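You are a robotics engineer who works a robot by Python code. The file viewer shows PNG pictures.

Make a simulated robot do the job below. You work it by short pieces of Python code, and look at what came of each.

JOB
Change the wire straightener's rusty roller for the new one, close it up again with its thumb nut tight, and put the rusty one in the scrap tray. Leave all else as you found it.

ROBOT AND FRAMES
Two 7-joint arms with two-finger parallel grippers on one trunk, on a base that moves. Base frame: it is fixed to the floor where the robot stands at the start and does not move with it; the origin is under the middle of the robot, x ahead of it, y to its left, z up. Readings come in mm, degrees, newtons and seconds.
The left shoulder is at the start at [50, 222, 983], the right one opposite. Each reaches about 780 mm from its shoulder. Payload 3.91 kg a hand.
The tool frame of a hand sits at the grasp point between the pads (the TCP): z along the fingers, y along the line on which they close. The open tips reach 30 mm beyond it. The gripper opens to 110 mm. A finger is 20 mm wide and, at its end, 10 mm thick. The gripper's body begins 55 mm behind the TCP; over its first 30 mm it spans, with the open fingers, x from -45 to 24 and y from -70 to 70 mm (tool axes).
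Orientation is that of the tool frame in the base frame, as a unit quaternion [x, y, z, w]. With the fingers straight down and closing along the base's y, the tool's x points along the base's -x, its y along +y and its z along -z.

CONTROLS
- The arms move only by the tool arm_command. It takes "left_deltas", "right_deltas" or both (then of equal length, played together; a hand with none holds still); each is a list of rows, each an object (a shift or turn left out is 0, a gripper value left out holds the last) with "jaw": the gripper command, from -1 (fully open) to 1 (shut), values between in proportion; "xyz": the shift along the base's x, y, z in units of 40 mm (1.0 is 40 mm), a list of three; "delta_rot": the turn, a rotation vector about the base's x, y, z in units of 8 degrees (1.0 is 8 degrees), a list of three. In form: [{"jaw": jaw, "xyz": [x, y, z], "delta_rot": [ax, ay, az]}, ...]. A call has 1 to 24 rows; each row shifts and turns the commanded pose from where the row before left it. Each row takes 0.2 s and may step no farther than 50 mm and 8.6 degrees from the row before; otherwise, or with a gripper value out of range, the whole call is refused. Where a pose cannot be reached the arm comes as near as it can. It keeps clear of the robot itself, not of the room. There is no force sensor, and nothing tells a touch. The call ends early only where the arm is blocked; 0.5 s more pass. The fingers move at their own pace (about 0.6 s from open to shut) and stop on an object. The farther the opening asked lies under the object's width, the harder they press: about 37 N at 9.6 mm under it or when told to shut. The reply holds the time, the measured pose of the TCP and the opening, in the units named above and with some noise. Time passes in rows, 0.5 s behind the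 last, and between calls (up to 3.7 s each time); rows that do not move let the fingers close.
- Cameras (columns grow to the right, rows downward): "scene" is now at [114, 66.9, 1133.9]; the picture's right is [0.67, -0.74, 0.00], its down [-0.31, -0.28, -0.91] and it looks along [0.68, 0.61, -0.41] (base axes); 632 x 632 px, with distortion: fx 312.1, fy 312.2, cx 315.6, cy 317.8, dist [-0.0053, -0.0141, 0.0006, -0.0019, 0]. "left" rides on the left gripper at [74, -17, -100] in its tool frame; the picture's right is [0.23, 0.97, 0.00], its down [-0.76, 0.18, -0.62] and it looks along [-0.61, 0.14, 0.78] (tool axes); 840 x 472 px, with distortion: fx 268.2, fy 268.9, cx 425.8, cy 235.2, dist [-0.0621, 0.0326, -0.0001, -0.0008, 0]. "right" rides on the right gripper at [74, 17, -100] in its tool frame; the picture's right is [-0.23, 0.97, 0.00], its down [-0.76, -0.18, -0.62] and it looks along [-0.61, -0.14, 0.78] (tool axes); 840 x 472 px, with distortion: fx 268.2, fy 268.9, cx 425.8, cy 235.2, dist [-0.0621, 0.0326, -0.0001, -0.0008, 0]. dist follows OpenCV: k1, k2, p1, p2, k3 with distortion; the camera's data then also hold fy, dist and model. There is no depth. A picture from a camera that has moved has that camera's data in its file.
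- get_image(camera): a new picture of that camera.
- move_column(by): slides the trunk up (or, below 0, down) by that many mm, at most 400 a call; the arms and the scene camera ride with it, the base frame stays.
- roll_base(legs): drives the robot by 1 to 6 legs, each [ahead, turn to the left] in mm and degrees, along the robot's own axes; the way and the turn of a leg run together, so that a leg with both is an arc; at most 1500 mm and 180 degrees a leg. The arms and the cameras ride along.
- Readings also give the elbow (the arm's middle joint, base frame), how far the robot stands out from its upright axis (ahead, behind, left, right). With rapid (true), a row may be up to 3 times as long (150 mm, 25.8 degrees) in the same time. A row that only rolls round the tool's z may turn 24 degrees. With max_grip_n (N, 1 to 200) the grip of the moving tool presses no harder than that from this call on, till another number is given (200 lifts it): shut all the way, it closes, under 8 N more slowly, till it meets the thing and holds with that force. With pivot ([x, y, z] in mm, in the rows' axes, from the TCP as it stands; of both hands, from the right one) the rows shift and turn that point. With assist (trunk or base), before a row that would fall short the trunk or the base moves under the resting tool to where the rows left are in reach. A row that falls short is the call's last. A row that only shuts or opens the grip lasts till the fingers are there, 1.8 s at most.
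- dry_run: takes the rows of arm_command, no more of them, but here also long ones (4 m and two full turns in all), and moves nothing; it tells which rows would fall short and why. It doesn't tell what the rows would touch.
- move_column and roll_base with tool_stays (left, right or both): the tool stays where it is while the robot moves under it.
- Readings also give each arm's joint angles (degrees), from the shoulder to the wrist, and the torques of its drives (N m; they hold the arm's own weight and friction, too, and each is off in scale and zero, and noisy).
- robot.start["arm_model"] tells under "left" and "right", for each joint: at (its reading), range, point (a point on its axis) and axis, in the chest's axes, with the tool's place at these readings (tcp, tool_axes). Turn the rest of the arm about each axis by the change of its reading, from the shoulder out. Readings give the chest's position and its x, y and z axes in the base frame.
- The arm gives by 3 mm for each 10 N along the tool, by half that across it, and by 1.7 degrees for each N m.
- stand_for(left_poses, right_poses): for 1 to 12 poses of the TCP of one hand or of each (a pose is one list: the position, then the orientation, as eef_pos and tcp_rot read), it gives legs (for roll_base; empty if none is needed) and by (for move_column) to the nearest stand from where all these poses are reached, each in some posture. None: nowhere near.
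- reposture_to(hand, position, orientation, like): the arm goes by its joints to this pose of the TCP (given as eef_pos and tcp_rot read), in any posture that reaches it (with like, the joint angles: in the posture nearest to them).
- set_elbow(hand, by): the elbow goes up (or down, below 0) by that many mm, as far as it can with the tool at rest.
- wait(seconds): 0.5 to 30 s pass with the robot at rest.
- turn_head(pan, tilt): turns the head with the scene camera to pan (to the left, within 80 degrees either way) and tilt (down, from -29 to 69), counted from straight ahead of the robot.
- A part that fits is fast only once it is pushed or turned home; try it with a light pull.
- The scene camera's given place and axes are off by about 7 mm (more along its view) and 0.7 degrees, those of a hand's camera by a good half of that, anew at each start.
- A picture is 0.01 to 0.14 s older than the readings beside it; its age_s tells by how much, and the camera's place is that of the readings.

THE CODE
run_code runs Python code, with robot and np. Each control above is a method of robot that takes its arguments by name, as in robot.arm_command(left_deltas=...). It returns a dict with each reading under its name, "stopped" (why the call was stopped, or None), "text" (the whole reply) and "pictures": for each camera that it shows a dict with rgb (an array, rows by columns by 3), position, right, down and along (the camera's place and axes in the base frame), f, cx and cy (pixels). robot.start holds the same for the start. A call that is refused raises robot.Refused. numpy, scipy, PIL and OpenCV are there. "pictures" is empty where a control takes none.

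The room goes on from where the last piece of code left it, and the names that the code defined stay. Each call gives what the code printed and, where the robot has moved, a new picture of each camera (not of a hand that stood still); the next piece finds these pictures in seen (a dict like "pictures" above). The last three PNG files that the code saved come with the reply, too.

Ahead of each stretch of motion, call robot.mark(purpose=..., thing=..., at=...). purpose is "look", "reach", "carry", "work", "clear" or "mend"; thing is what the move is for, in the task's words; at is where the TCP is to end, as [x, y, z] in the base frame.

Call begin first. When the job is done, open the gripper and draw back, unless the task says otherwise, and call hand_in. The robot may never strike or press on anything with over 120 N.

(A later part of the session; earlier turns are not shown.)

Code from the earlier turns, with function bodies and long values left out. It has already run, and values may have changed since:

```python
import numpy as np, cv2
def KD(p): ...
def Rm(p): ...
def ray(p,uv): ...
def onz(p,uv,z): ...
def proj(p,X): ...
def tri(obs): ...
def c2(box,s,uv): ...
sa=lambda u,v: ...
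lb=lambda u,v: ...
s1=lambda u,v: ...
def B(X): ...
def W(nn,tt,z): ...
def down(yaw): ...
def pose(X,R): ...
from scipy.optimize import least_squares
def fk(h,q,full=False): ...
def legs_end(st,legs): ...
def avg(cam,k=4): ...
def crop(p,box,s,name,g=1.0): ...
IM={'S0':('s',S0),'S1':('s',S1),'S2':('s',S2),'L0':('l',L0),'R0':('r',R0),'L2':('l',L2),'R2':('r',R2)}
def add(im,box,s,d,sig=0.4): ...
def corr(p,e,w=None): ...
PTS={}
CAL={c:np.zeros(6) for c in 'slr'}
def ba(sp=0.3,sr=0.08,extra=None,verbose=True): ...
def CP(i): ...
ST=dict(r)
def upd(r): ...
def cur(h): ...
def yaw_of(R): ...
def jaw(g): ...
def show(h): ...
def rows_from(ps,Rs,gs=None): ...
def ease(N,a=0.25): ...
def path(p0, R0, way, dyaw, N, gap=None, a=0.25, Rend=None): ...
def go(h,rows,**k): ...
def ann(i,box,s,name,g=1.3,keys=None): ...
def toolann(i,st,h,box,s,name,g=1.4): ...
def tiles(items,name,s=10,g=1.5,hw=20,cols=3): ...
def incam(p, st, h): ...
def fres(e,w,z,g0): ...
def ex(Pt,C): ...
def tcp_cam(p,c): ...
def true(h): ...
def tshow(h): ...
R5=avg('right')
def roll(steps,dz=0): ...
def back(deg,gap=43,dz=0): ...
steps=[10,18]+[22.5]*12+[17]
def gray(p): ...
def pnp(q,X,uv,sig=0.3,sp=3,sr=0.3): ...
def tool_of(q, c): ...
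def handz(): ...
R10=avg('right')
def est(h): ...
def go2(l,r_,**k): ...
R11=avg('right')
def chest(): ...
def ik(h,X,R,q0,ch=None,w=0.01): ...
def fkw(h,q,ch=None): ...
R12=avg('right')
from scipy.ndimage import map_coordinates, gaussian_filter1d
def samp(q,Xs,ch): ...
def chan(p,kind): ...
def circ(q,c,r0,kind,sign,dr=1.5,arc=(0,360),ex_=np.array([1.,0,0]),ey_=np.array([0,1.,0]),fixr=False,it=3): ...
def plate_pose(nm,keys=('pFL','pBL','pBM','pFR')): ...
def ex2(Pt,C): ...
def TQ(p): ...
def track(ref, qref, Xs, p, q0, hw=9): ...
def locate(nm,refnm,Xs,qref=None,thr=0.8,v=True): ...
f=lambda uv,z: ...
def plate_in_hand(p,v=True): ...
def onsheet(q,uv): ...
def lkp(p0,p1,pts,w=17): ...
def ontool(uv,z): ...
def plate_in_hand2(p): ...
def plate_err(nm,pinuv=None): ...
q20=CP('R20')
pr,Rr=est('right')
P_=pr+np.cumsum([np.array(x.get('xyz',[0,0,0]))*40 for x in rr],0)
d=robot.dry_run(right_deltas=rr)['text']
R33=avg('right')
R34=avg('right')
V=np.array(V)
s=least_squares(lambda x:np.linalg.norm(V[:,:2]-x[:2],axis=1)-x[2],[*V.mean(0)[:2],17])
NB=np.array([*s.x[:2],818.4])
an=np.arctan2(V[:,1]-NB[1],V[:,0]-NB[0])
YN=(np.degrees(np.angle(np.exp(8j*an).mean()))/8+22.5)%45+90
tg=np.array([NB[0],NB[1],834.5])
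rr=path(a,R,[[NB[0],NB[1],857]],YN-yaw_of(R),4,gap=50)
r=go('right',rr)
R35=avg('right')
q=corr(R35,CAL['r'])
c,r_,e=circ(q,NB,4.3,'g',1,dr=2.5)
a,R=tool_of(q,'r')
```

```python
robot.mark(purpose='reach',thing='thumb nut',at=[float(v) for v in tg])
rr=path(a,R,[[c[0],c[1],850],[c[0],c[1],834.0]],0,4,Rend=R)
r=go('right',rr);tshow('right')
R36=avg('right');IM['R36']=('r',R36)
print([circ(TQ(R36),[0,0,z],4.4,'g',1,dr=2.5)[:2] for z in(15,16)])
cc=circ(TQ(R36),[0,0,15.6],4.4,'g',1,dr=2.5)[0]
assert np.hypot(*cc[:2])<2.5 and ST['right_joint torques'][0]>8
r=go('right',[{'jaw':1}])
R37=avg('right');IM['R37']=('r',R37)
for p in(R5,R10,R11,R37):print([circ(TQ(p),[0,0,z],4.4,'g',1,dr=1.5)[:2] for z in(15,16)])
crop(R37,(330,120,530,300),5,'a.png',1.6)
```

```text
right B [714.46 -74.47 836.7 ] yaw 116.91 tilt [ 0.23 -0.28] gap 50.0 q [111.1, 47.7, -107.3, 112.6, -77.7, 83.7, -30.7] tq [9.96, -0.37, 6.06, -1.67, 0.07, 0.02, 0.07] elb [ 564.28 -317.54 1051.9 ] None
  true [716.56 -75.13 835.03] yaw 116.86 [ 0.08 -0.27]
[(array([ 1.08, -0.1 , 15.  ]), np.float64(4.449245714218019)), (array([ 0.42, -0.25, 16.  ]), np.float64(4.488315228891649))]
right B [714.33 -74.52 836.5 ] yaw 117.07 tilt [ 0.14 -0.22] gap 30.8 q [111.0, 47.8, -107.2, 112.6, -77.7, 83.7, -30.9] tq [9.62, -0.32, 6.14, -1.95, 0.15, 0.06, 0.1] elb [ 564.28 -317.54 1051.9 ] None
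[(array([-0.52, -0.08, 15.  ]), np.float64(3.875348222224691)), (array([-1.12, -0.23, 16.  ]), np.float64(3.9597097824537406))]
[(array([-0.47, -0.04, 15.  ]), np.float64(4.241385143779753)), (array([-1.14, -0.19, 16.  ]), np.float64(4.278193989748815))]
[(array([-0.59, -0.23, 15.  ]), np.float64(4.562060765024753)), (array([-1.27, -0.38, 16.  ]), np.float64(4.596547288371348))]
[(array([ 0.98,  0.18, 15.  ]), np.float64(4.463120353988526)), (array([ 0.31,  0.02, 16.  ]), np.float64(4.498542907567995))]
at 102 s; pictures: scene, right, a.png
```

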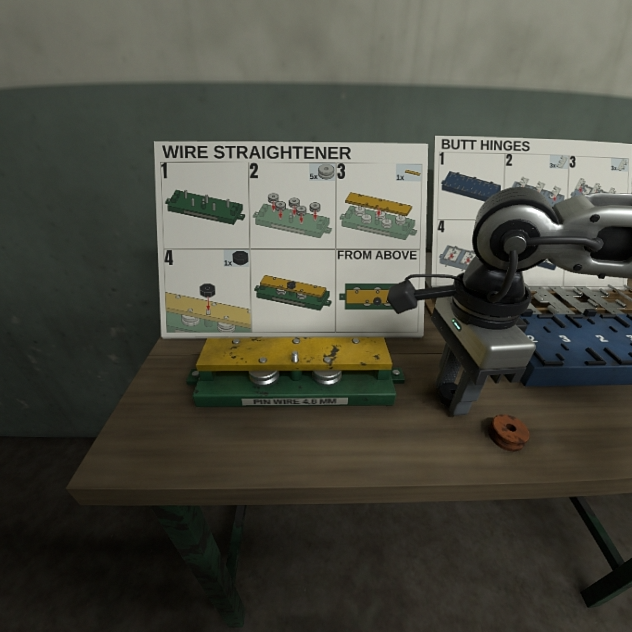

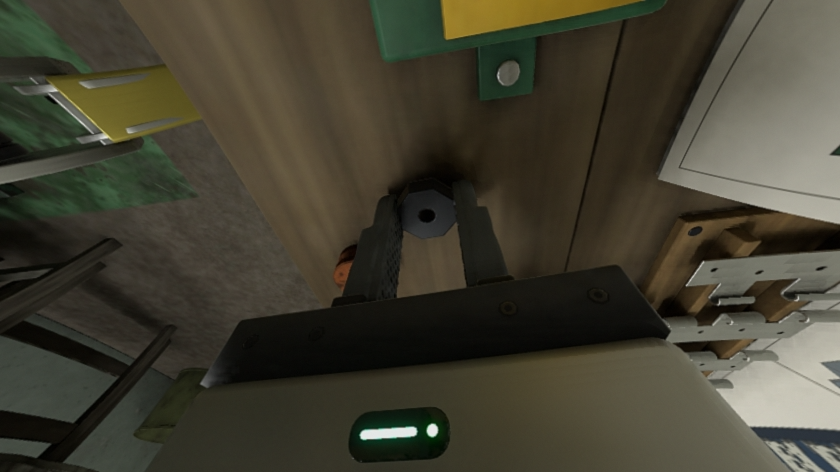

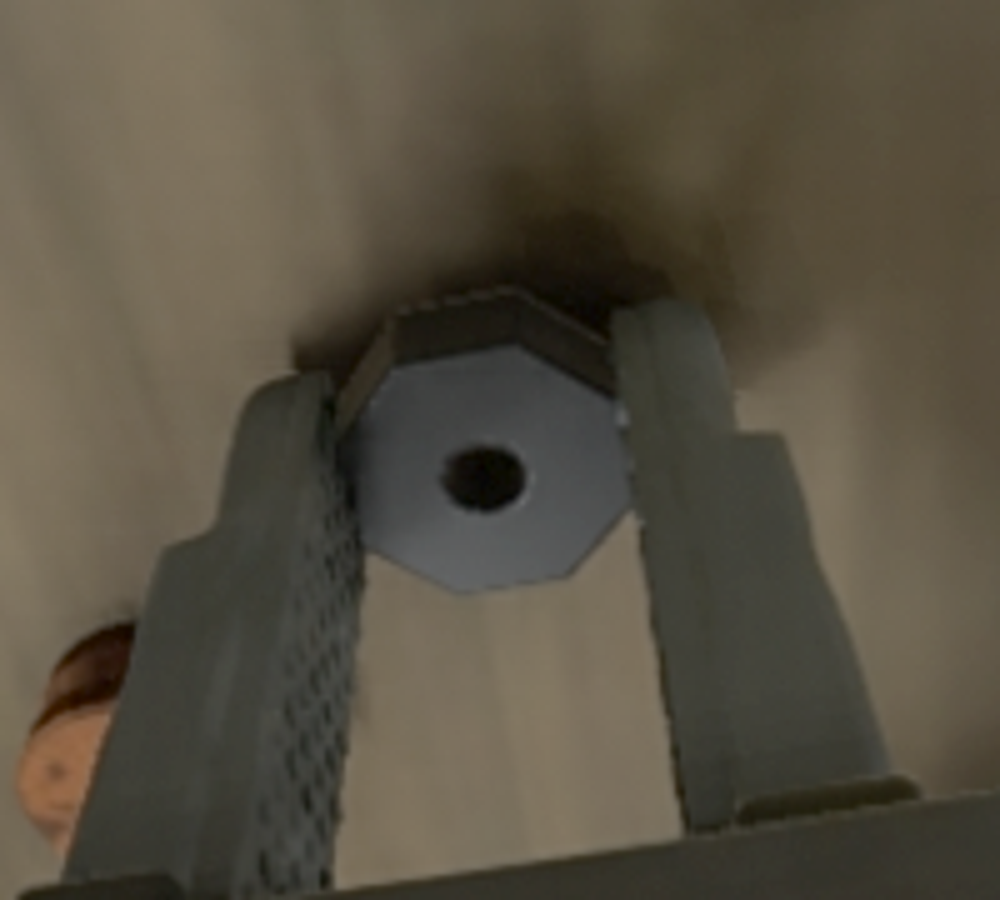

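```python
q12=CP('R12')
XR=[PTS['lugR'],onz(q12,c2((230,0),4,(803,339)),807),onz(q12,c2((230,0),4,(1013,299)),807),onz(q12,c2((230,0),4,(768,105)),807),onz(q12,c2((230,0),4,(378,188)),820),PTS['cFR'],onsheet(q12,(630,160)),onsheet(q12,(648,148))]
Q={}
for nm in('R34','R35','R36','R37'):Q[nm]=locate(nm,'R12',XR)
ob=[(Q[nm][0],proj(Q[nm][0],circ(Q[nm][0],NB,4.45,'g',1,dr=2.5)[0])) for nm in('R34','R35','R36')]
Xn,e=tri(ob);print(B(Xn),e)
q,a,R=Q['R37'];print(R.inv().apply(circ(q,NB,4.45,'g',1,dr=2.5)[0]-a))
def octfit(p,z):
    q=TQ(p);ch=chan(p,'g')-0*chan(p,'y');ch=chan(p,'y')
    c=circ(q,[0,0,z],4.4,'g',1,dr=1.5)[0];out=[]
    for ang in(0,45,-45,135,180,225):
        u=np.array([np.cos(np.radians(ang)),np.sin(np.radians(ang)),0]);v=np.array([-u[1],u[0],0])
        rs=np.linspace(13.5,18,91);Xs=c+rs[None,:,None]*u+np.linspace(-3,3,9)[:,None,None]*v
        g=gaussian_filter1d(samp(q,Xs,chan(p,'b')).mean(0),3,order=1);out.append(rs[g.argmin()] if abs(ang)<90 else rs[gaussian_filter1d(samp(q,Xs,ch).mean(0),3,order=1).argmax()])
    return c,np.array(out)
for p in(R11,R12,R35,R36,R37):
    z={id(R11):15.05,id(R12):tool_of(q12,'r')[0][2]-818.4,id(R35):Q['R35'][1][2]-818.4}.get(id(p),a[2]-818.4)
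    c,o=octfit(p,z);print(c,o,o.mean())
```

```text
R34 [734.7  -84.57 859.25] yaw 115.48 [0.12 0.3 ] ncc [0.98 0.68 0.98 0.94 0.97 1.   0.99 0.95] res [0.29 0.48 0.05 0.22 1.36 0.2  0.06]
R35 [717.74 -74.1  857.55] yaw 116.80 [ 0.05 -0.15] ncc [0.92 0.89 0.79 0.63 0.93 0.98 0.99 0.95] res [0.32 0.04 0.8  1.52 0.12 0.05]
R36 [716.94 -74.53 834.98] yaw 116.82 [-0.16 -0.03] ncc [0.85 0.89 0.76 0.6  0.93 0.97 0.99 0.96] res [0.17 0.12 0.75 1.88 0.05 0.04]
R37 [716.94 -74.69 834.39] yaw 117.01 [-0.08 -0.09] ncc [0.81 0.89 0.91 0.58 0.92 0.97 0.99 0.96] res [0.4  0.07 0.41 0.46 1.17 0.03 0.09]
[716.44 -74.74 818.2 ] [0.2, 0.1, 0.1]
[ 0.32  0.02 15.99]
[-0.63 -0.24 15.05] [15.45 15.4  15.45 15.65 15.55 15.3 ] 15.466666666666667
[ 0.25 -0.04 17.04] [15.3  15.4  15.3  15.55 15.55 15.3 ] 15.399999999999999
[-0.28 -1.26 39.15] [15.4  15.4  15.15 15.5  15.6  15.35] 15.399999999999999
[ 0.44 -0.26 15.99] [15.25 15.3  15.25 15.45 15.3  15.25] 15.299999999999999
[ 0.31  0.01 15.99] [15.3  15.3  15.1  15.55 15.35 15.15] 15.291666666666666
at 102 s; pictures: none, as the robot has not moved
```

```python
robot.mark(purpose='carry',thing='thumb nut',at=[float(v) for v in W(744.05,123.0,889)])
hov=W(744.05,123.0,906)
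rr=path(a,R,[a+[0,0,120],W(728,0,955),hov+[0,0,45],hov+[0,0,30],hov],240-yaw_of(R),18,a=0.17)
print(max(np.linalg.norm(x['delta_rot'])*8 for x in rr))
P_=a+np.cumsum([np.array(x.get('xyz',[0,0,0]))*40 for x in rr],0);print(np.array([B(p) for p in P_]))
d=robot.dry_run(right_deltas=rr)['text'];print(d)
assert 'every row' in d
r=go('right',rr);tshow('right')
R38=avg('right');IM['R38']=('r',R38)
q10=CP('R10');f=lambda uv,z:onz(q10,uv,z)
XN=[PTS['qFR'],PTS['qBR'],f((271,120),850.5),f((352,166),850.5),f((303,113),850.5),f((515,219),850.5),f((504,237),850.5),f((243,168),850.5),f((431,133),820.8),f((362,76),815),f((264,37),801),f((487,144),820.8)]
q,a,R=locate('R38','R10',XN)
print(circ(TQ(R38),[0,0,16.6],4.4,'g',1,dr=1.5))
ann('R38',(330,120,530,300),5,'a.png',1.6,keys=['stud'])
```

```text
7.763957779010936
[[716.96 -74.62 840.1 ]
 [717.05 -73.99 851.74]
 [717.41 -71.51 869.17]
 [718.15 -66.41 886.61]
 [719.34 -58.06 902.71]
 [721.01 -46.29 916.46]
 [723.06 -31.74 927.16]
 [725.33 -15.44 934.9 ]
 [727.71   1.82 940.16]
 [730.15  19.57 943.44]
 [732.6   37.53 945.09]
 [735.05  55.57 945.31]
 [737.47  73.58 944.08]
 [739.86  91.37 941.06]
 [742.12 108.37 935.07]
 [743.75 120.69 923.07]
 [744.04 122.93 911.71]
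 [744.05 123.   906.  ]]
every row is in reach
right B [742.16 124.16 908.3 ] yaw -119.90 tilt [0.1  0.06] gap 30.8 q [106.8, 10.8, -90.1, 83.7, -74.0, 94.7, -142.5] tq [12.4, 2.4, 6.46, -1.98, 0.02, 0.01, 0.04] elb [ 647.99 -144.58 1068.9 ] None
  true [744.78 123.71 906.81] yaw -119.92 [0.16 0.03]
R38 [744.69 124.   908.14] yaw -119.99 [0.09 0.14] ncc [0.96 0.95 1.   1.   1.   0.99 0.93 1.   0.98 1.   0.98 0.96] res [0.24 0.05 0.23 0.23 0.23 0.34 0.72 0.14 0.23 0.33 1.14 0.48]
(array([ 0.06, -0.2 , 16.6 ]), np.float64(4.004029073367592), 0.09856552207901559)
at 106 s; pictures: scene, right, a.png
```

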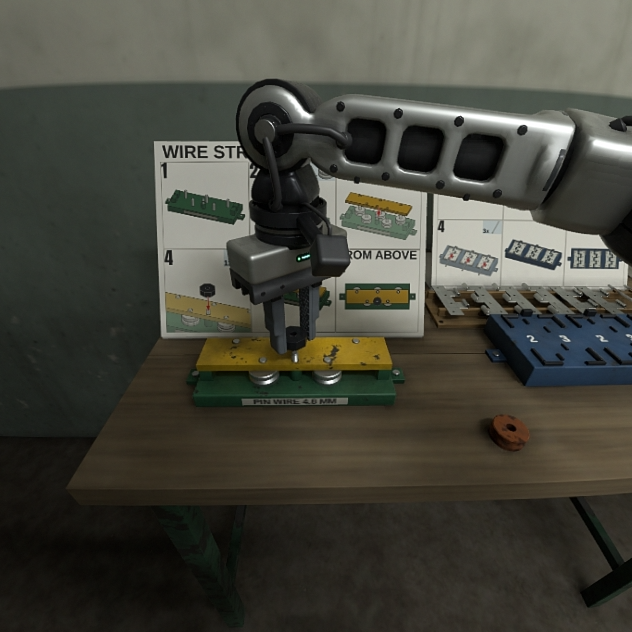

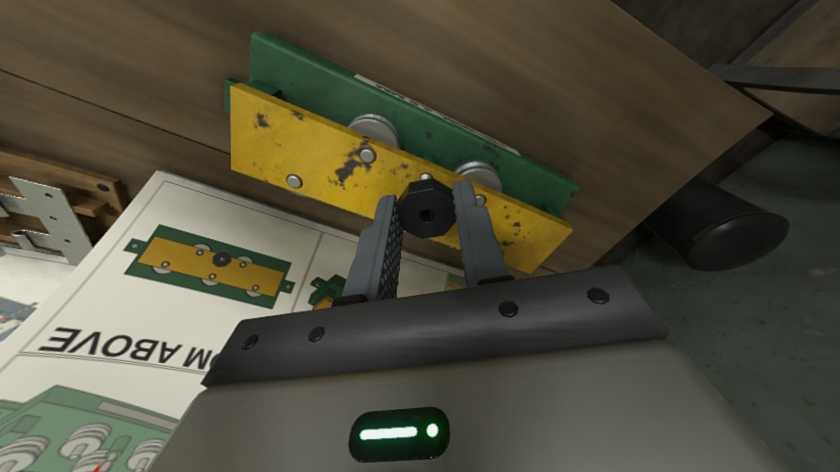

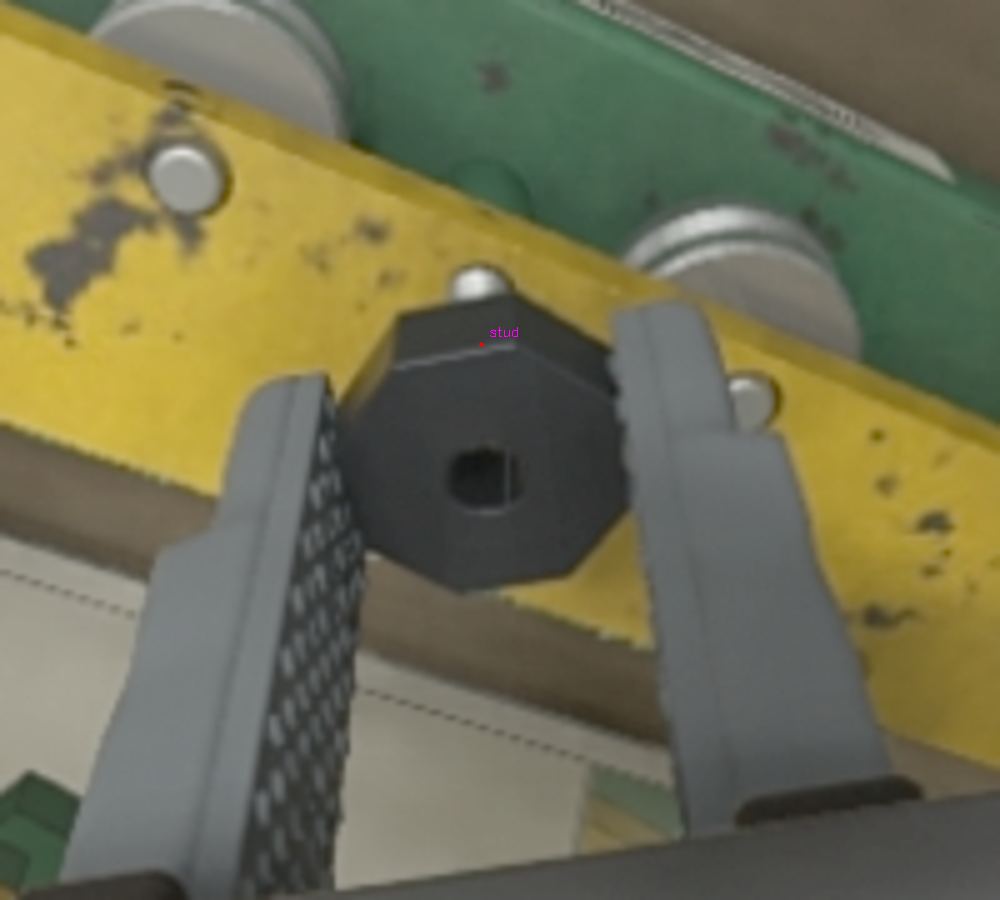

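```python
for nm in('R6','R7','R9','R10'):locate(nm,'R10',XN)
d=W(744.0,122.9,899.5)-a
r=go('right',[{'xyz':list(np.array([d[0],d[1],d[2]*0.4])/40)},{'xyz':[0,0,d[2]*0.4/40]},{'xyz':[0,0,d[2]*0.2/40]}])
R39=avg('right');IM['R39']=('r',R39)
q,a,R=locate('R39','R10',XN)
```

```text
R6 [743.82 122.92 885.65] yaw -120.36 [0.1  0.15] ncc [0.98 0.97 1.   1.   0.97 0.84 0.81 0.99 0.97 0.99 0.97 0.93] res [0.13 0.2  0.06 0.08 0.43 0.08 0.15 0.14 0.2  0.06 2.91 0.72]
R7 [743.46 122.65 886.93] yaw -120.03 [0.02 0.26] ncc [0.98 0.97 1.   1.   0.96 0.84 0.75 1.   0.97 0.99 0.98 0.95] res [0.09 0.31 0.16 0.12 0.59 0.23 0.1  0.17 0.11 2.94 0.34]
R9 [743.94 123.04 888.39] yaw -119.96 [0.28 0.08] ncc [0.98 0.95 1.   1.   0.97 0.86 0.83 0.99 0.97 0.98 0.98 0.95] res [0.09 0.11 0.03 0.06 0.34 0.08 0.1  0.09 0.09 0.12 2.92 0.4 ]
R10 [744.28 122.07 916.02] yaw -120.52 [0.36 0.16] ncc [0.99 1.   1.   1.   1.   1.   1.   1.   1.   1.   1.   1.  ] res [0.01 0.01 0.01 0.   0.02 0.   0.01 0.01 0.   0.01 0.01 0.02]
right B [742.33 122.78 898.3 ] yaw -120.00 tilt [0.26 0.02] gap 30.8 q [105.9, 11.2, -90.6, 84.8, -74.8, 93.8, -142.0] tq [11.92, 2.15, 6.36, -1.77, 0.05, -0.02, 0.1] elb [ 644.53 -151.03 1062.8 ] None
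R39 [743.98 122.86 899.11] yaw -120.05 [0.05 0.14] ncc [0.95 0.93 1.   1.   0.98 0.91 0.88 1.   0.98 0.99 0.99 0.96] res [0.23 0.05 0.11 0.25 0.27 0.4  0.45 0.16 0.28 0.16 1.74 0.44]
at 107 s; pictures: scene, right
```

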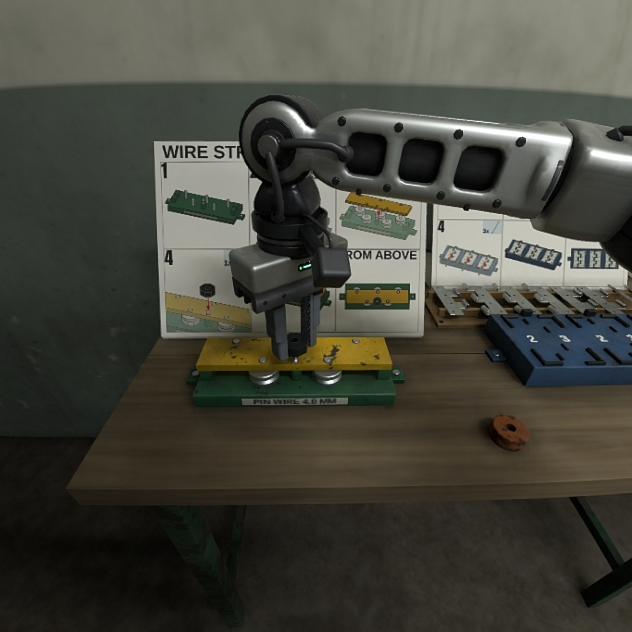

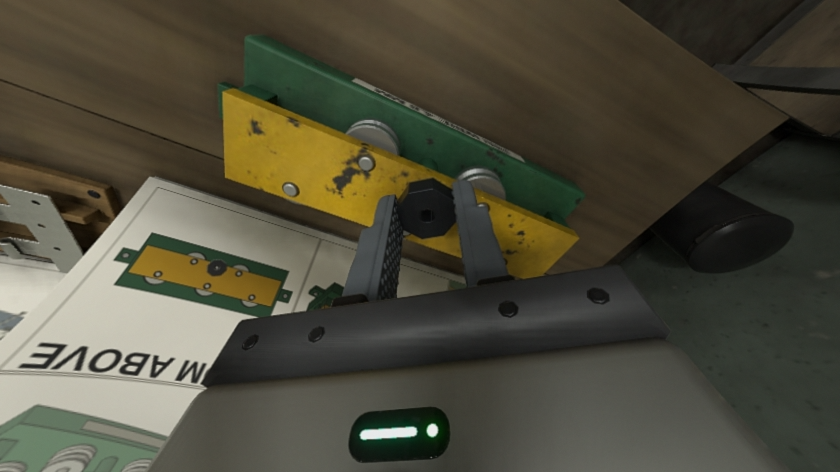

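```python
r=go('right',[{'xyz':[0,0,-d/40]} for d in (2,2,2.5,2.5,2)])
R40=avg('right');IM['R40']=('r',R40)
q,a,R=locate('R40','R10',XN)
print(circ(TQ(R40),[0,0,16.6],4.4,'g',1,dr=1.5))
crop(R40,(330,120,530,300),5,'a.png',1.6)
crop(avg('scene'),(250,310,350,390),10,'b.png',1.6)
```

```text
right B [742.93 122.41 892.9 ] yaw -120.00 tilt [0.14 0.21] gap 30.8 q [105.2, 11.4, -91.0, 85.3, -75.5, 93.1, -141.8] tq [8.57, 1.17, 3.91, -1.76, 0.01, 0.0, 0.07] elb [ 648.65 -151.84 1061.9 ] None
R40 [743.86 122.73 892.1 ] yaw -120.04 [0.12 0.16] ncc [0.95 0.91 1.   1.   0.97 0.86 0.82 0.99 0.97 0.99 0.98 0.95] res [0.27 0.05 0.11 0.31 0.65 0.22 0.32 0.1  0.25 0.31 3.   0.31]
(array([-0.09, -0.22, 16.6 ]), np.float64(3.924644515436683), 0.13337762741639292)
at 108 s; pictures: scene, right, a.png, b.png
```

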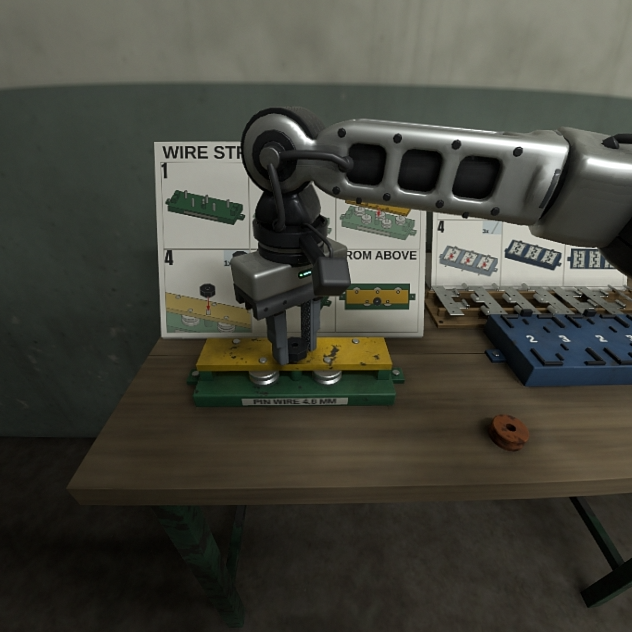

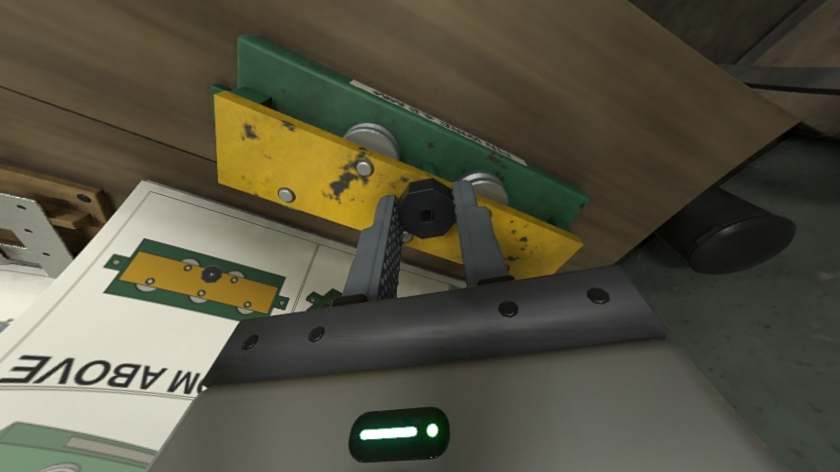

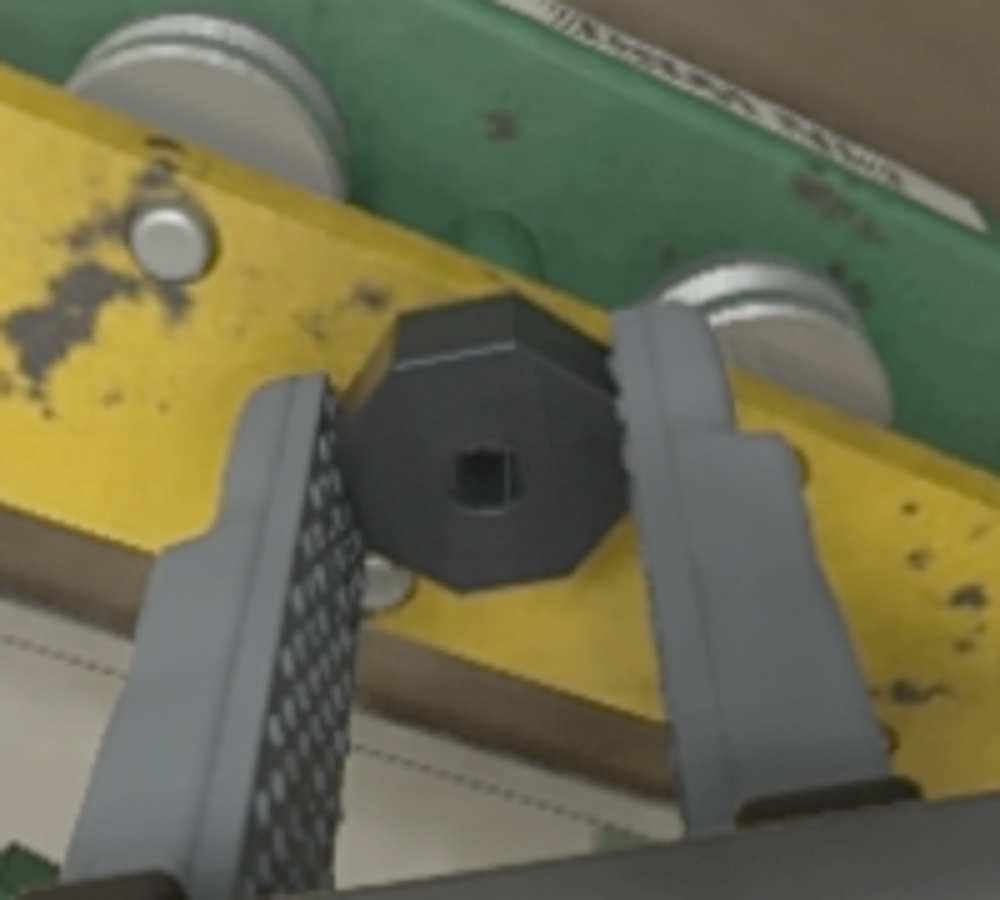

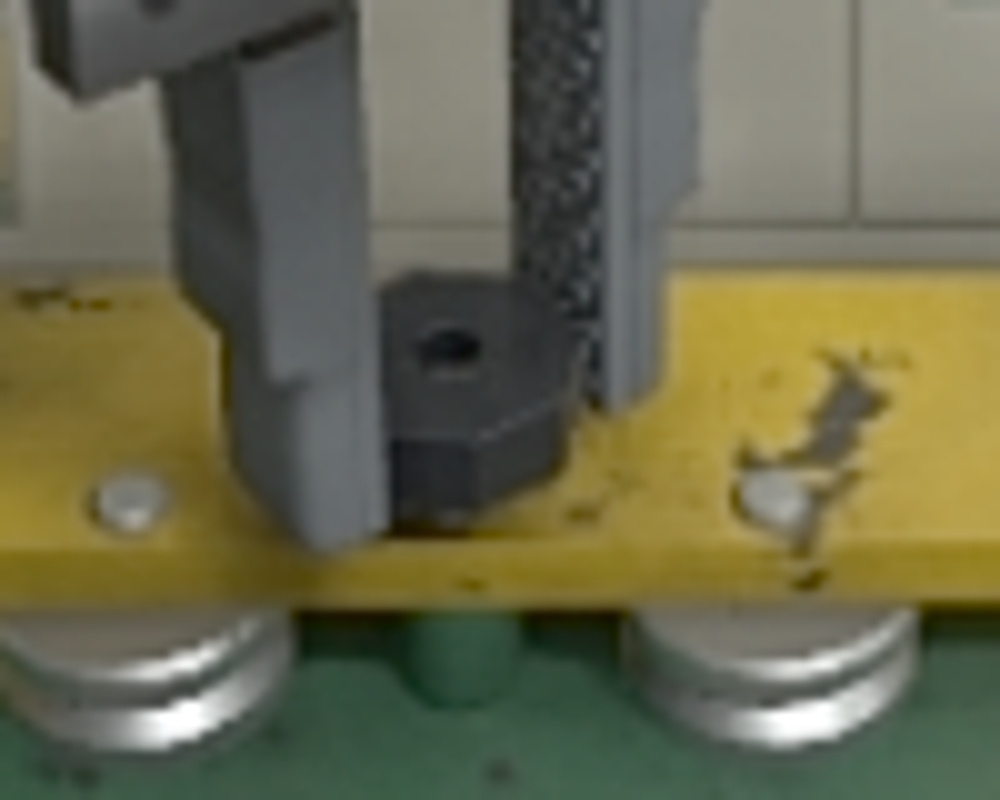

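```python
robot.mark(purpose='work',thing='thumb nut',at=[float(v) for v in W(744,122.9,884)])
r=go('right',roll([-s for s in [6,11,16]+[22.5]*12+[12]]))
R41=avg('right');IM['R41']=('r',R41)
q5=CP('R5');f=lambda uv,z:onz(q5,uv,z)
XM=[PTS['qFR'],PTS['qBR'],f((284,17),850.5),f((350,141),850.5),f((339,47),850.5),f((188,38),850.5),f((446,156),820.8),f((415,175),850.5),f((418,278),850.5),f((415,52),815)]
locate('R5','R5',XM)
q,a,R=locate('R41','R5',XM)
print(circ(TQ(R41),[0,0,16.6],4.4,'g',1,dr=1.5))
crop(R41,(330,120,530,300),5,'a.png',1.6)
```

```text
right B [742.81 122.14 891.6 ] yaw -74.73 tilt [ 0.11 -0.23] gap 30.8 q [133.4, 0.7, -129.1, 85.0, -38.3, 67.2, 155.8] tq [9.17, 2.63, 2.49, -3.6, 0.09, -0.02, 0.14] elb [ 586.79  -99.76 1176.4 ] None
R5 [743.98 122.9  883.86] yaw -85.62 [ 0.06 -0.02] ncc [0.99 1.   1.   1.   1.   1.   1.   1.   1.   1.  ] res [0.01 0.04 0.   0.   0.   0.01 0.01 0.01 0.01 0.01]
R41 [744.07 122.74 890.21] yaw -74.74 [ 0.02 -0.26] ncc [0.96 0.97 1.   0.9  0.95 0.91 0.7  0.52] res [0.28 0.33 0.58 0.47 0.19 0.52]
(array([-0.09,  0.04, 16.6 ]), np.float64(3.93610176135012), 0.12623231708372296)
at 112 s; pictures: scene, right, a.png
```

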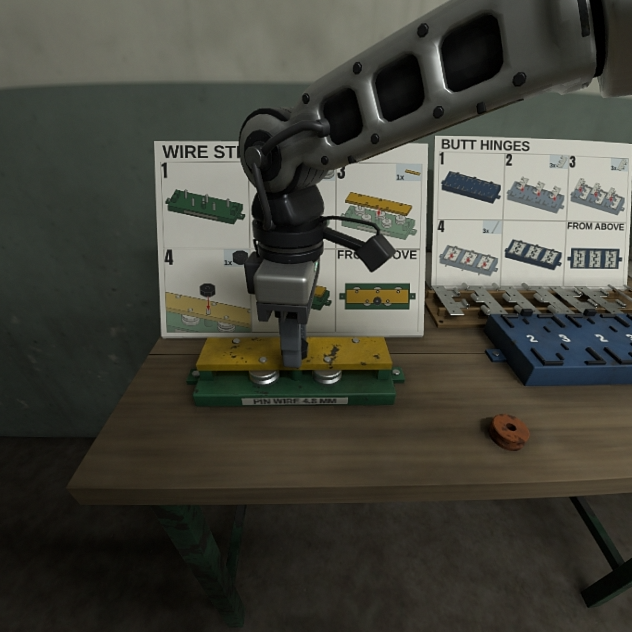

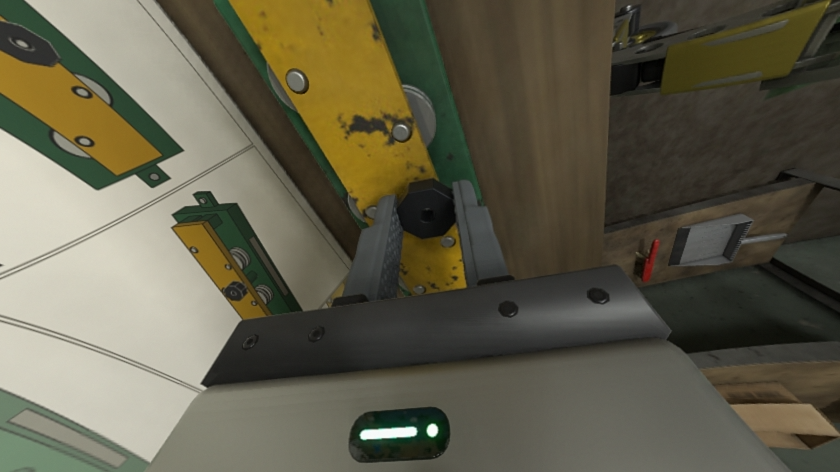

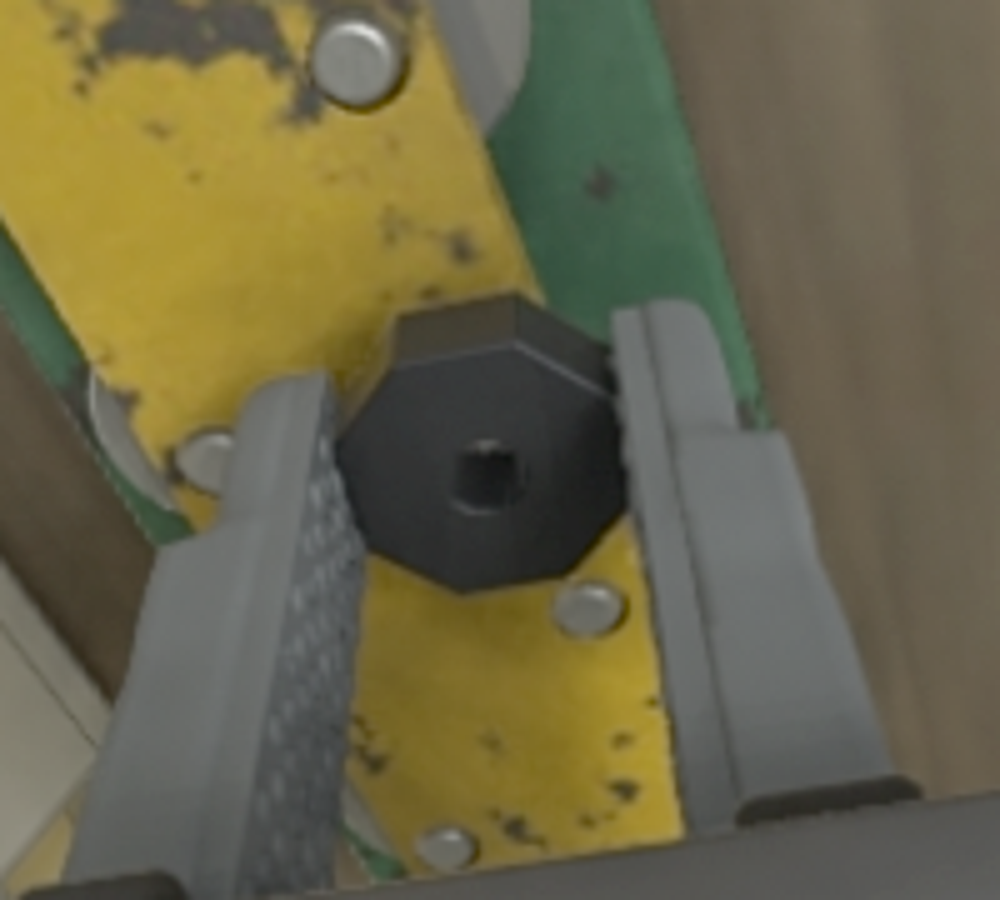

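```python
tot=315
for i in range(3):
    r=go('right',back(315))
    assert abs(ST['right_finger_gap']-30.8)<0.6
    r=go('right',roll([-s for s in steps],dz=-1.1),rapid=True);tot+=315
    IM['tmp']=('r',avg('right',2));q,a,R=locate('tmp','R5',XM,v=False)
    c=circ(TQ(IM['tmp'][1]),[0,0,15.5],4.4,'g',1,dr=2)[0]
    print('total',tot,B(a),'nut in hand',c)
    if abs(ST['right_joint torques'][6])>0.3 or abs(ST['right_finger_gap']-30.8)>0.6 or r['stopped']:break
crop(IM['tmp'][1],(330,120,530,300),5,'a.png',1.6)
```

```text
right B [742.33 122.78 886.6 ] yaw -119.74 tilt [0. 0.] gap 30.8 q [104.7, 11.4, -91.1, 85.3, -75.7, 92.9, -142.0] tq [12.35, 1.52, 6.21, -1.95, 0.19, 0.1, 0.08] elb [ 647.51 -148.95 1055.2 ] None
right B [742.75 122.49 885.3 ] yaw -75.05 tilt [-0.16 -0.02] gap 30.8 q [132.9, 0.8, -129.1, 85.4, -38.7, 66.5, 156.5] tq [10.99, 2.7, 4.13, -3.89, 0.68, 0.46, 0.16] elb [ 588.74 -101.8  1171.8 ] None
total 630 [744.23 122.99 885.31] nut in hand [-1.31 -0.39 15.5 ]
right B [742.71 122.4  885.6 ] yaw -120.10 tilt [-0.06  0.1 ] gap 30.8 q [104.3, 11.4, -90.9, 85.5, -76.1, 92.9, -141.5] tq [12.34, -0.17, 6.63, -0.91, 0.63, -0.15, 0.15] elb [ 649.94 -149.89 1059.  ] None
right B [743.02 122.37 884.5 ] yaw -75.46 tilt [-0.14 -0.18] gap 30.8 q [132.1, 1.3, -128.2, 85.4, -39.9, 67.0, 157.5] tq [10.23, 2.38, 3.83, -3.15, 0.73, 0.31, 0.14] elb [ 591.96 -102.66 1174.5 ] None
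total 945 [744.15 122.82 884.59] nut in hand [-1.54 -0.02 15.5 ]
right B [743.36 121.13 884.2 ] yaw -120.00 tilt [ 0.16 -0.04] gap 30.8 q [103.3, 11.5, -90.0, 85.8, -77.3, 93.6, -141.3] tq [12.24, 1.53, 6.42, -1.8, 0.19, 0.02, 0.06] elb [ 649.55 -150.27 1051.1 ] None
right B [742.47 121.85 883.5 ] yaw -75.37 tilt [0.16 0.02] gap 30.8 q [131.4, 2.0, -127.1, 85.7, -41.7, 67.4, 158.5] tq [11.36, 2.34, 4.75, -3.83, 0.65, -0.09, 0.15] elb [ 595.73 -105.28 1169.3 ] None
total 1260 [743.92 122.22 882.87] nut in hand [-2.86 -0.45 15.5 ]
at 136 s; pictures: scene, right, a.png
```

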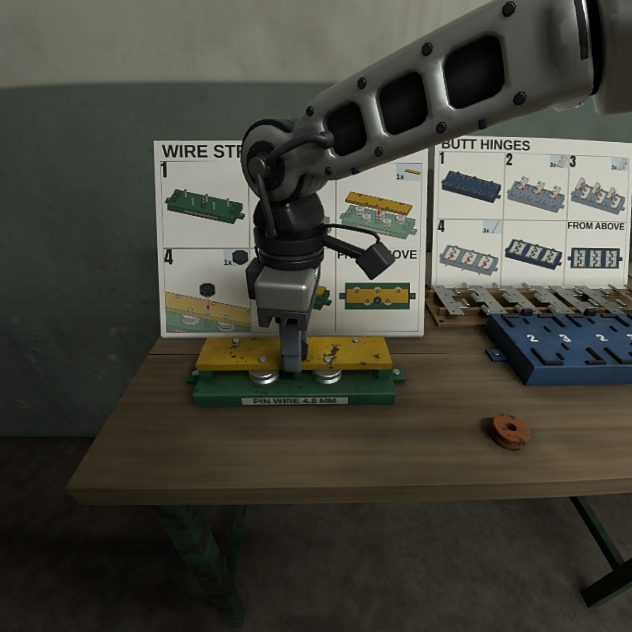

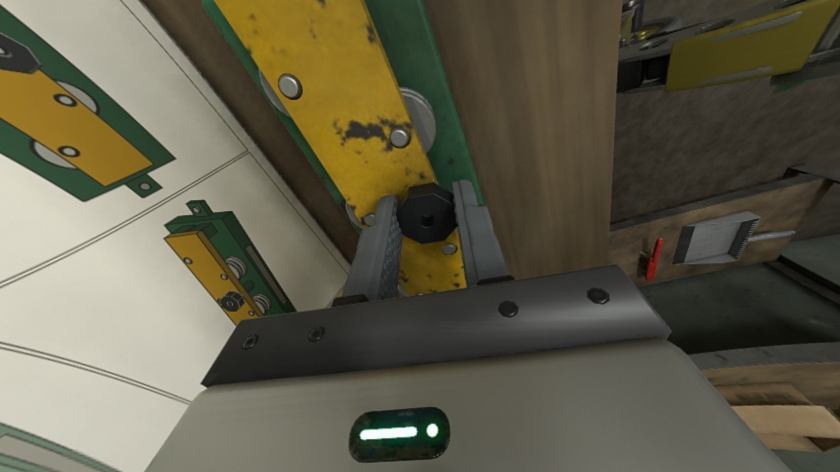

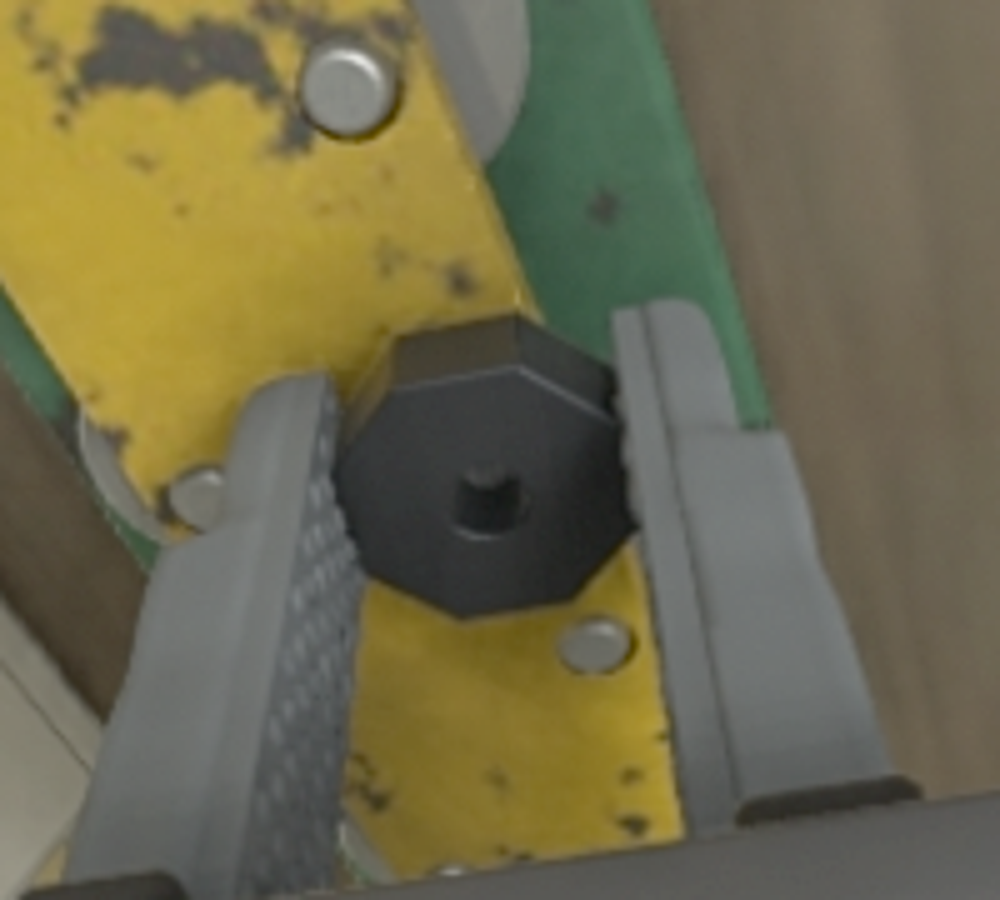

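```python
r=go('right',back(315,dz=1.2))
def tight(): return ST['right_joint torques'][6]>0.32 or ST['right_finger_gap']>31.3 or ST['stopped']
ycmd=240
for st in ([10,18,22,22,22,16],[10,15,15],[10,10,10],[8,7],[8,7],[10,10],[10,10],[10,10],[10,10],[8,7]):
    r=go('right',roll([-s for s in st],dz=-sum(st)/360*1.25),rapid=True);ycmd-=sum(st);tot+=sum(st)
    print('total',tot,'lag',(yaw_of(cur('right')[1])-ycmd+180)%360-180)
    if tight():break
R42=avg('right');IM['R42']=('r',R42)
crop(R42,(330,120,530,300),5,'a.png',1.6)
crop(avg('scene'),(250,310,350,390),10,'b.png',1.6)
```

```text
right B [741.85 121.68 883.9 ] yaw -120.00 tilt [ 0.21 -0.14] gap 30.8 q [103.9, 11.4, -90.3, 85.7, -76.8, 93.5, -141.2] tq [12.02, 0.32, 6.63, -1.04, 0.56, -0.19, 0.09] elb [ 648.99 -149.81 1052.2 ] None
right B [743.58 122.89 885.4 ] yaw 129.69 tilt [-0.1  -0.21] gap 30.8 q [110.5, 10.7, -99.0, 85.2, -69.3, 87.0, -33.2] tq [11.8, 2.75, 5.23, -1.98, 0.4, 0.64, 0.14] elb [ 639.17 -147.07 1083.1 ] None
total 1370 lag -0.31056844559975616
right B [743.16 123.95 883.7 ] yaw 89.51 tilt [-0.32  0.  ] gap 30.8 q [113.6, 10.0, -103.4, 85.2, -65.7, 83.6, 5.7] tq [11.51, 1.55, 5.94, -0.75, 1.14, 0.44, 0.14] elb [ 635.12 -143.34 1101.3 ] None
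total 1410 lag -0.48623742987618357
right B [743.54 123.56 883.6 ] yaw 60.00 tilt [-0.21  0.14] gap 30.8 q [115.7, 9.6, -106.2, 85.3, -63.3, 81.4, 34.1] tq [11.52, 1.97, 5.65, -1.8, 0.77, 0.21, 0.17] elb [ 632.38 -142.37 1107.1 ] None
total 1440 lag 0.001421285848465459
right B [742.99 122.06 883.1 ] yaw 44.67 tilt [-0.04  0.11] gap 30.8 q [117.1, 9.3, -107.8, 85.5, -61.9, 80.2, 48.9] tq [11.54, 1.47, 5.64, -1.26, 1.09, 0.53, 0.26] elb [ 627.77 -139.93 1110.9 ] None
total 1455 lag -0.3332634013637801
right B [743.01 121.83 883.1 ] yaw 29.91 tilt [0.13 0.39] gap 30.8 q [119.2, 8.8, -110.6, 85.8, -59.6, 78.0, 62.7] tq [11.34, 1.41, 5.14, -1.81, 1.07, 0.69, 0.33] elb [ 628.27 -137.53 1123.8 ] None
total 1470 lag -0.09360953053729304
at 146 s; pictures: scene, right, a.png, b.png
```

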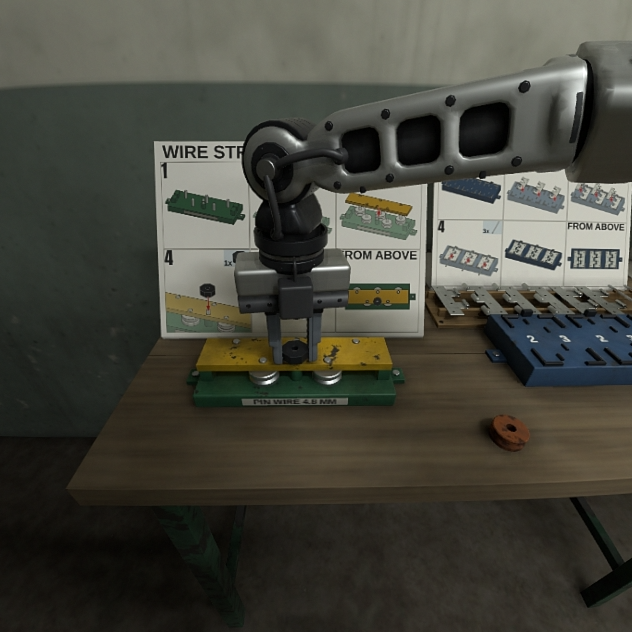

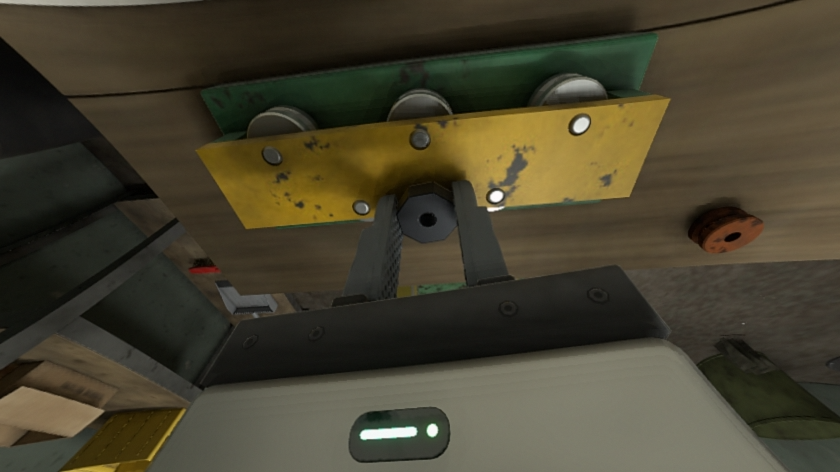

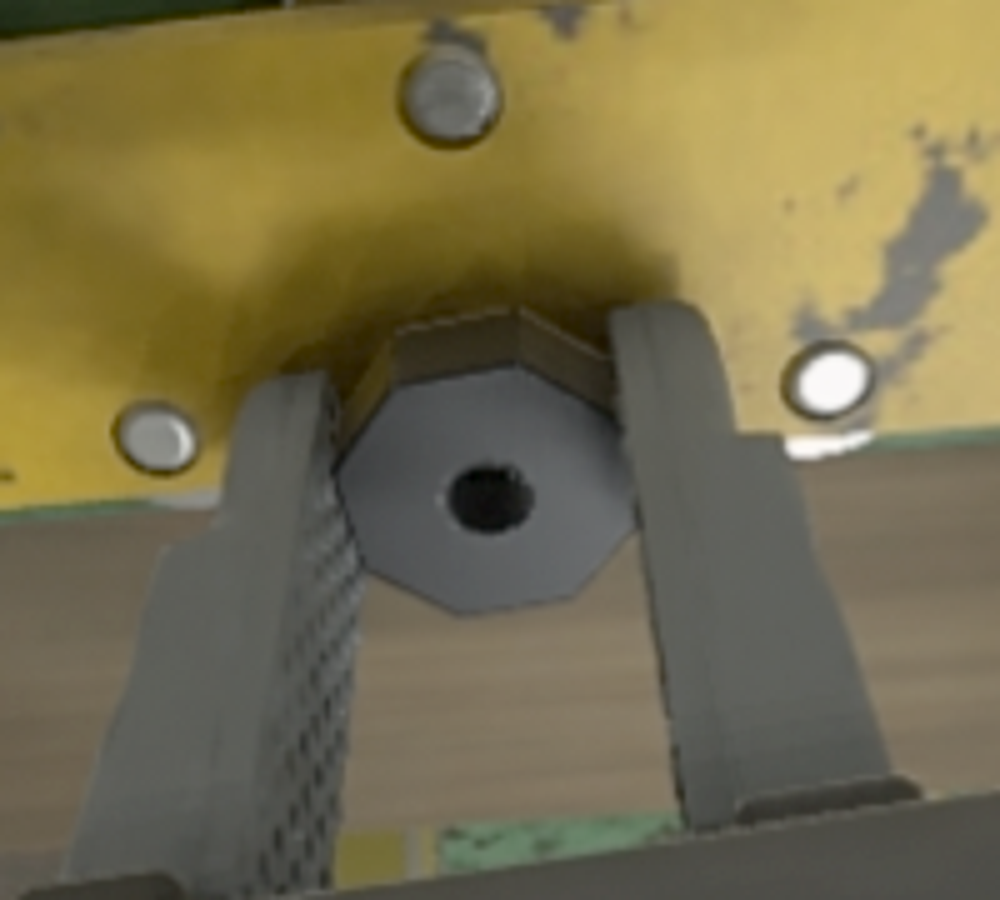

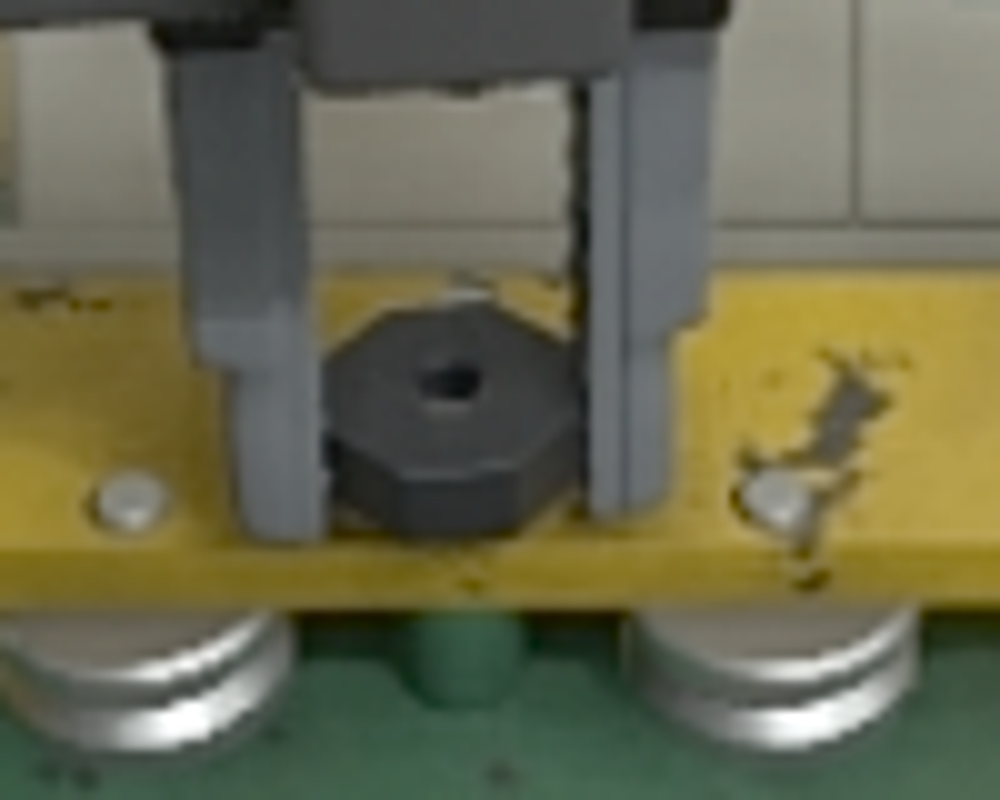

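```python
for i in range(4):
    r=go('right',roll([-8,-7]));ycmd-=15;tot+=15
    print('total',tot,'lag',(yaw_of(cur('right')[1])-ycmd+180)%360-180)
    if ST['right_joint torques'][6]>0.62 or ST['right_finger_gap']>31.2 or ST['stopped']:break
R43=avg('right');IM['R43']=('r',R43)
crop(R43,(330,120,530,300),5,'a.png',1.6)
```

```text
right B [742.93 121.65 883.1 ] yaw 14.95 tilt [0.3  0.39] gap 30.8 q [120.5, 8.2, -112.4, 85.8, -57.9, 76.7, 76.9] tq [11.3, 1.52, 5.22, -2.03, 1.2, 0.4, 0.42] elb [ 622.89 -135.85 1129.5 ] None
total 1485 lag -0.05415199737686294
right B [742.47 121.85 882.8 ] yaw 0.34 tilt [0.11 0.11] gap 30.8 q [121.9, 7.6, -114.3, 85.8, -56.1, 75.5, 90.6] tq [11.05, 1.81, 4.89, -2.4, 1.21, 0.47, 0.51] elb [ 618.13 -133.01 1132.9 ] None
total 1500 lag 0.3436590572935643
right B [742.3 121.7 882.7] yaw -14.59 tilt [0.36 0.07] gap 30.8 q [123.5, 6.8, -116.3, 85.8, -54.1, 74.2, 104.7] tq [10.96, 2.01, 4.81, -2.59, 1.26, 0.65, 0.57] elb [ 616.71 -127.49 1139.2 ] None
total 1515 lag 0.4084316302248965
right B [742.07 121.69 882.7 ] yaw -29.18 tilt [0.25 0.05] gap 30.8 q [125.1, 5.9, -118.5, 85.7, -51.9, 72.9, 118.2] tq [10.62, 1.78, 5.02, -3.46, 0.99, 0.12, 0.65] elb [ 613.62 -124.07 1148.3 ] None
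total 1530 lag 0.8158038405473462
at 149 s; pictures: scene, right, a.png
```

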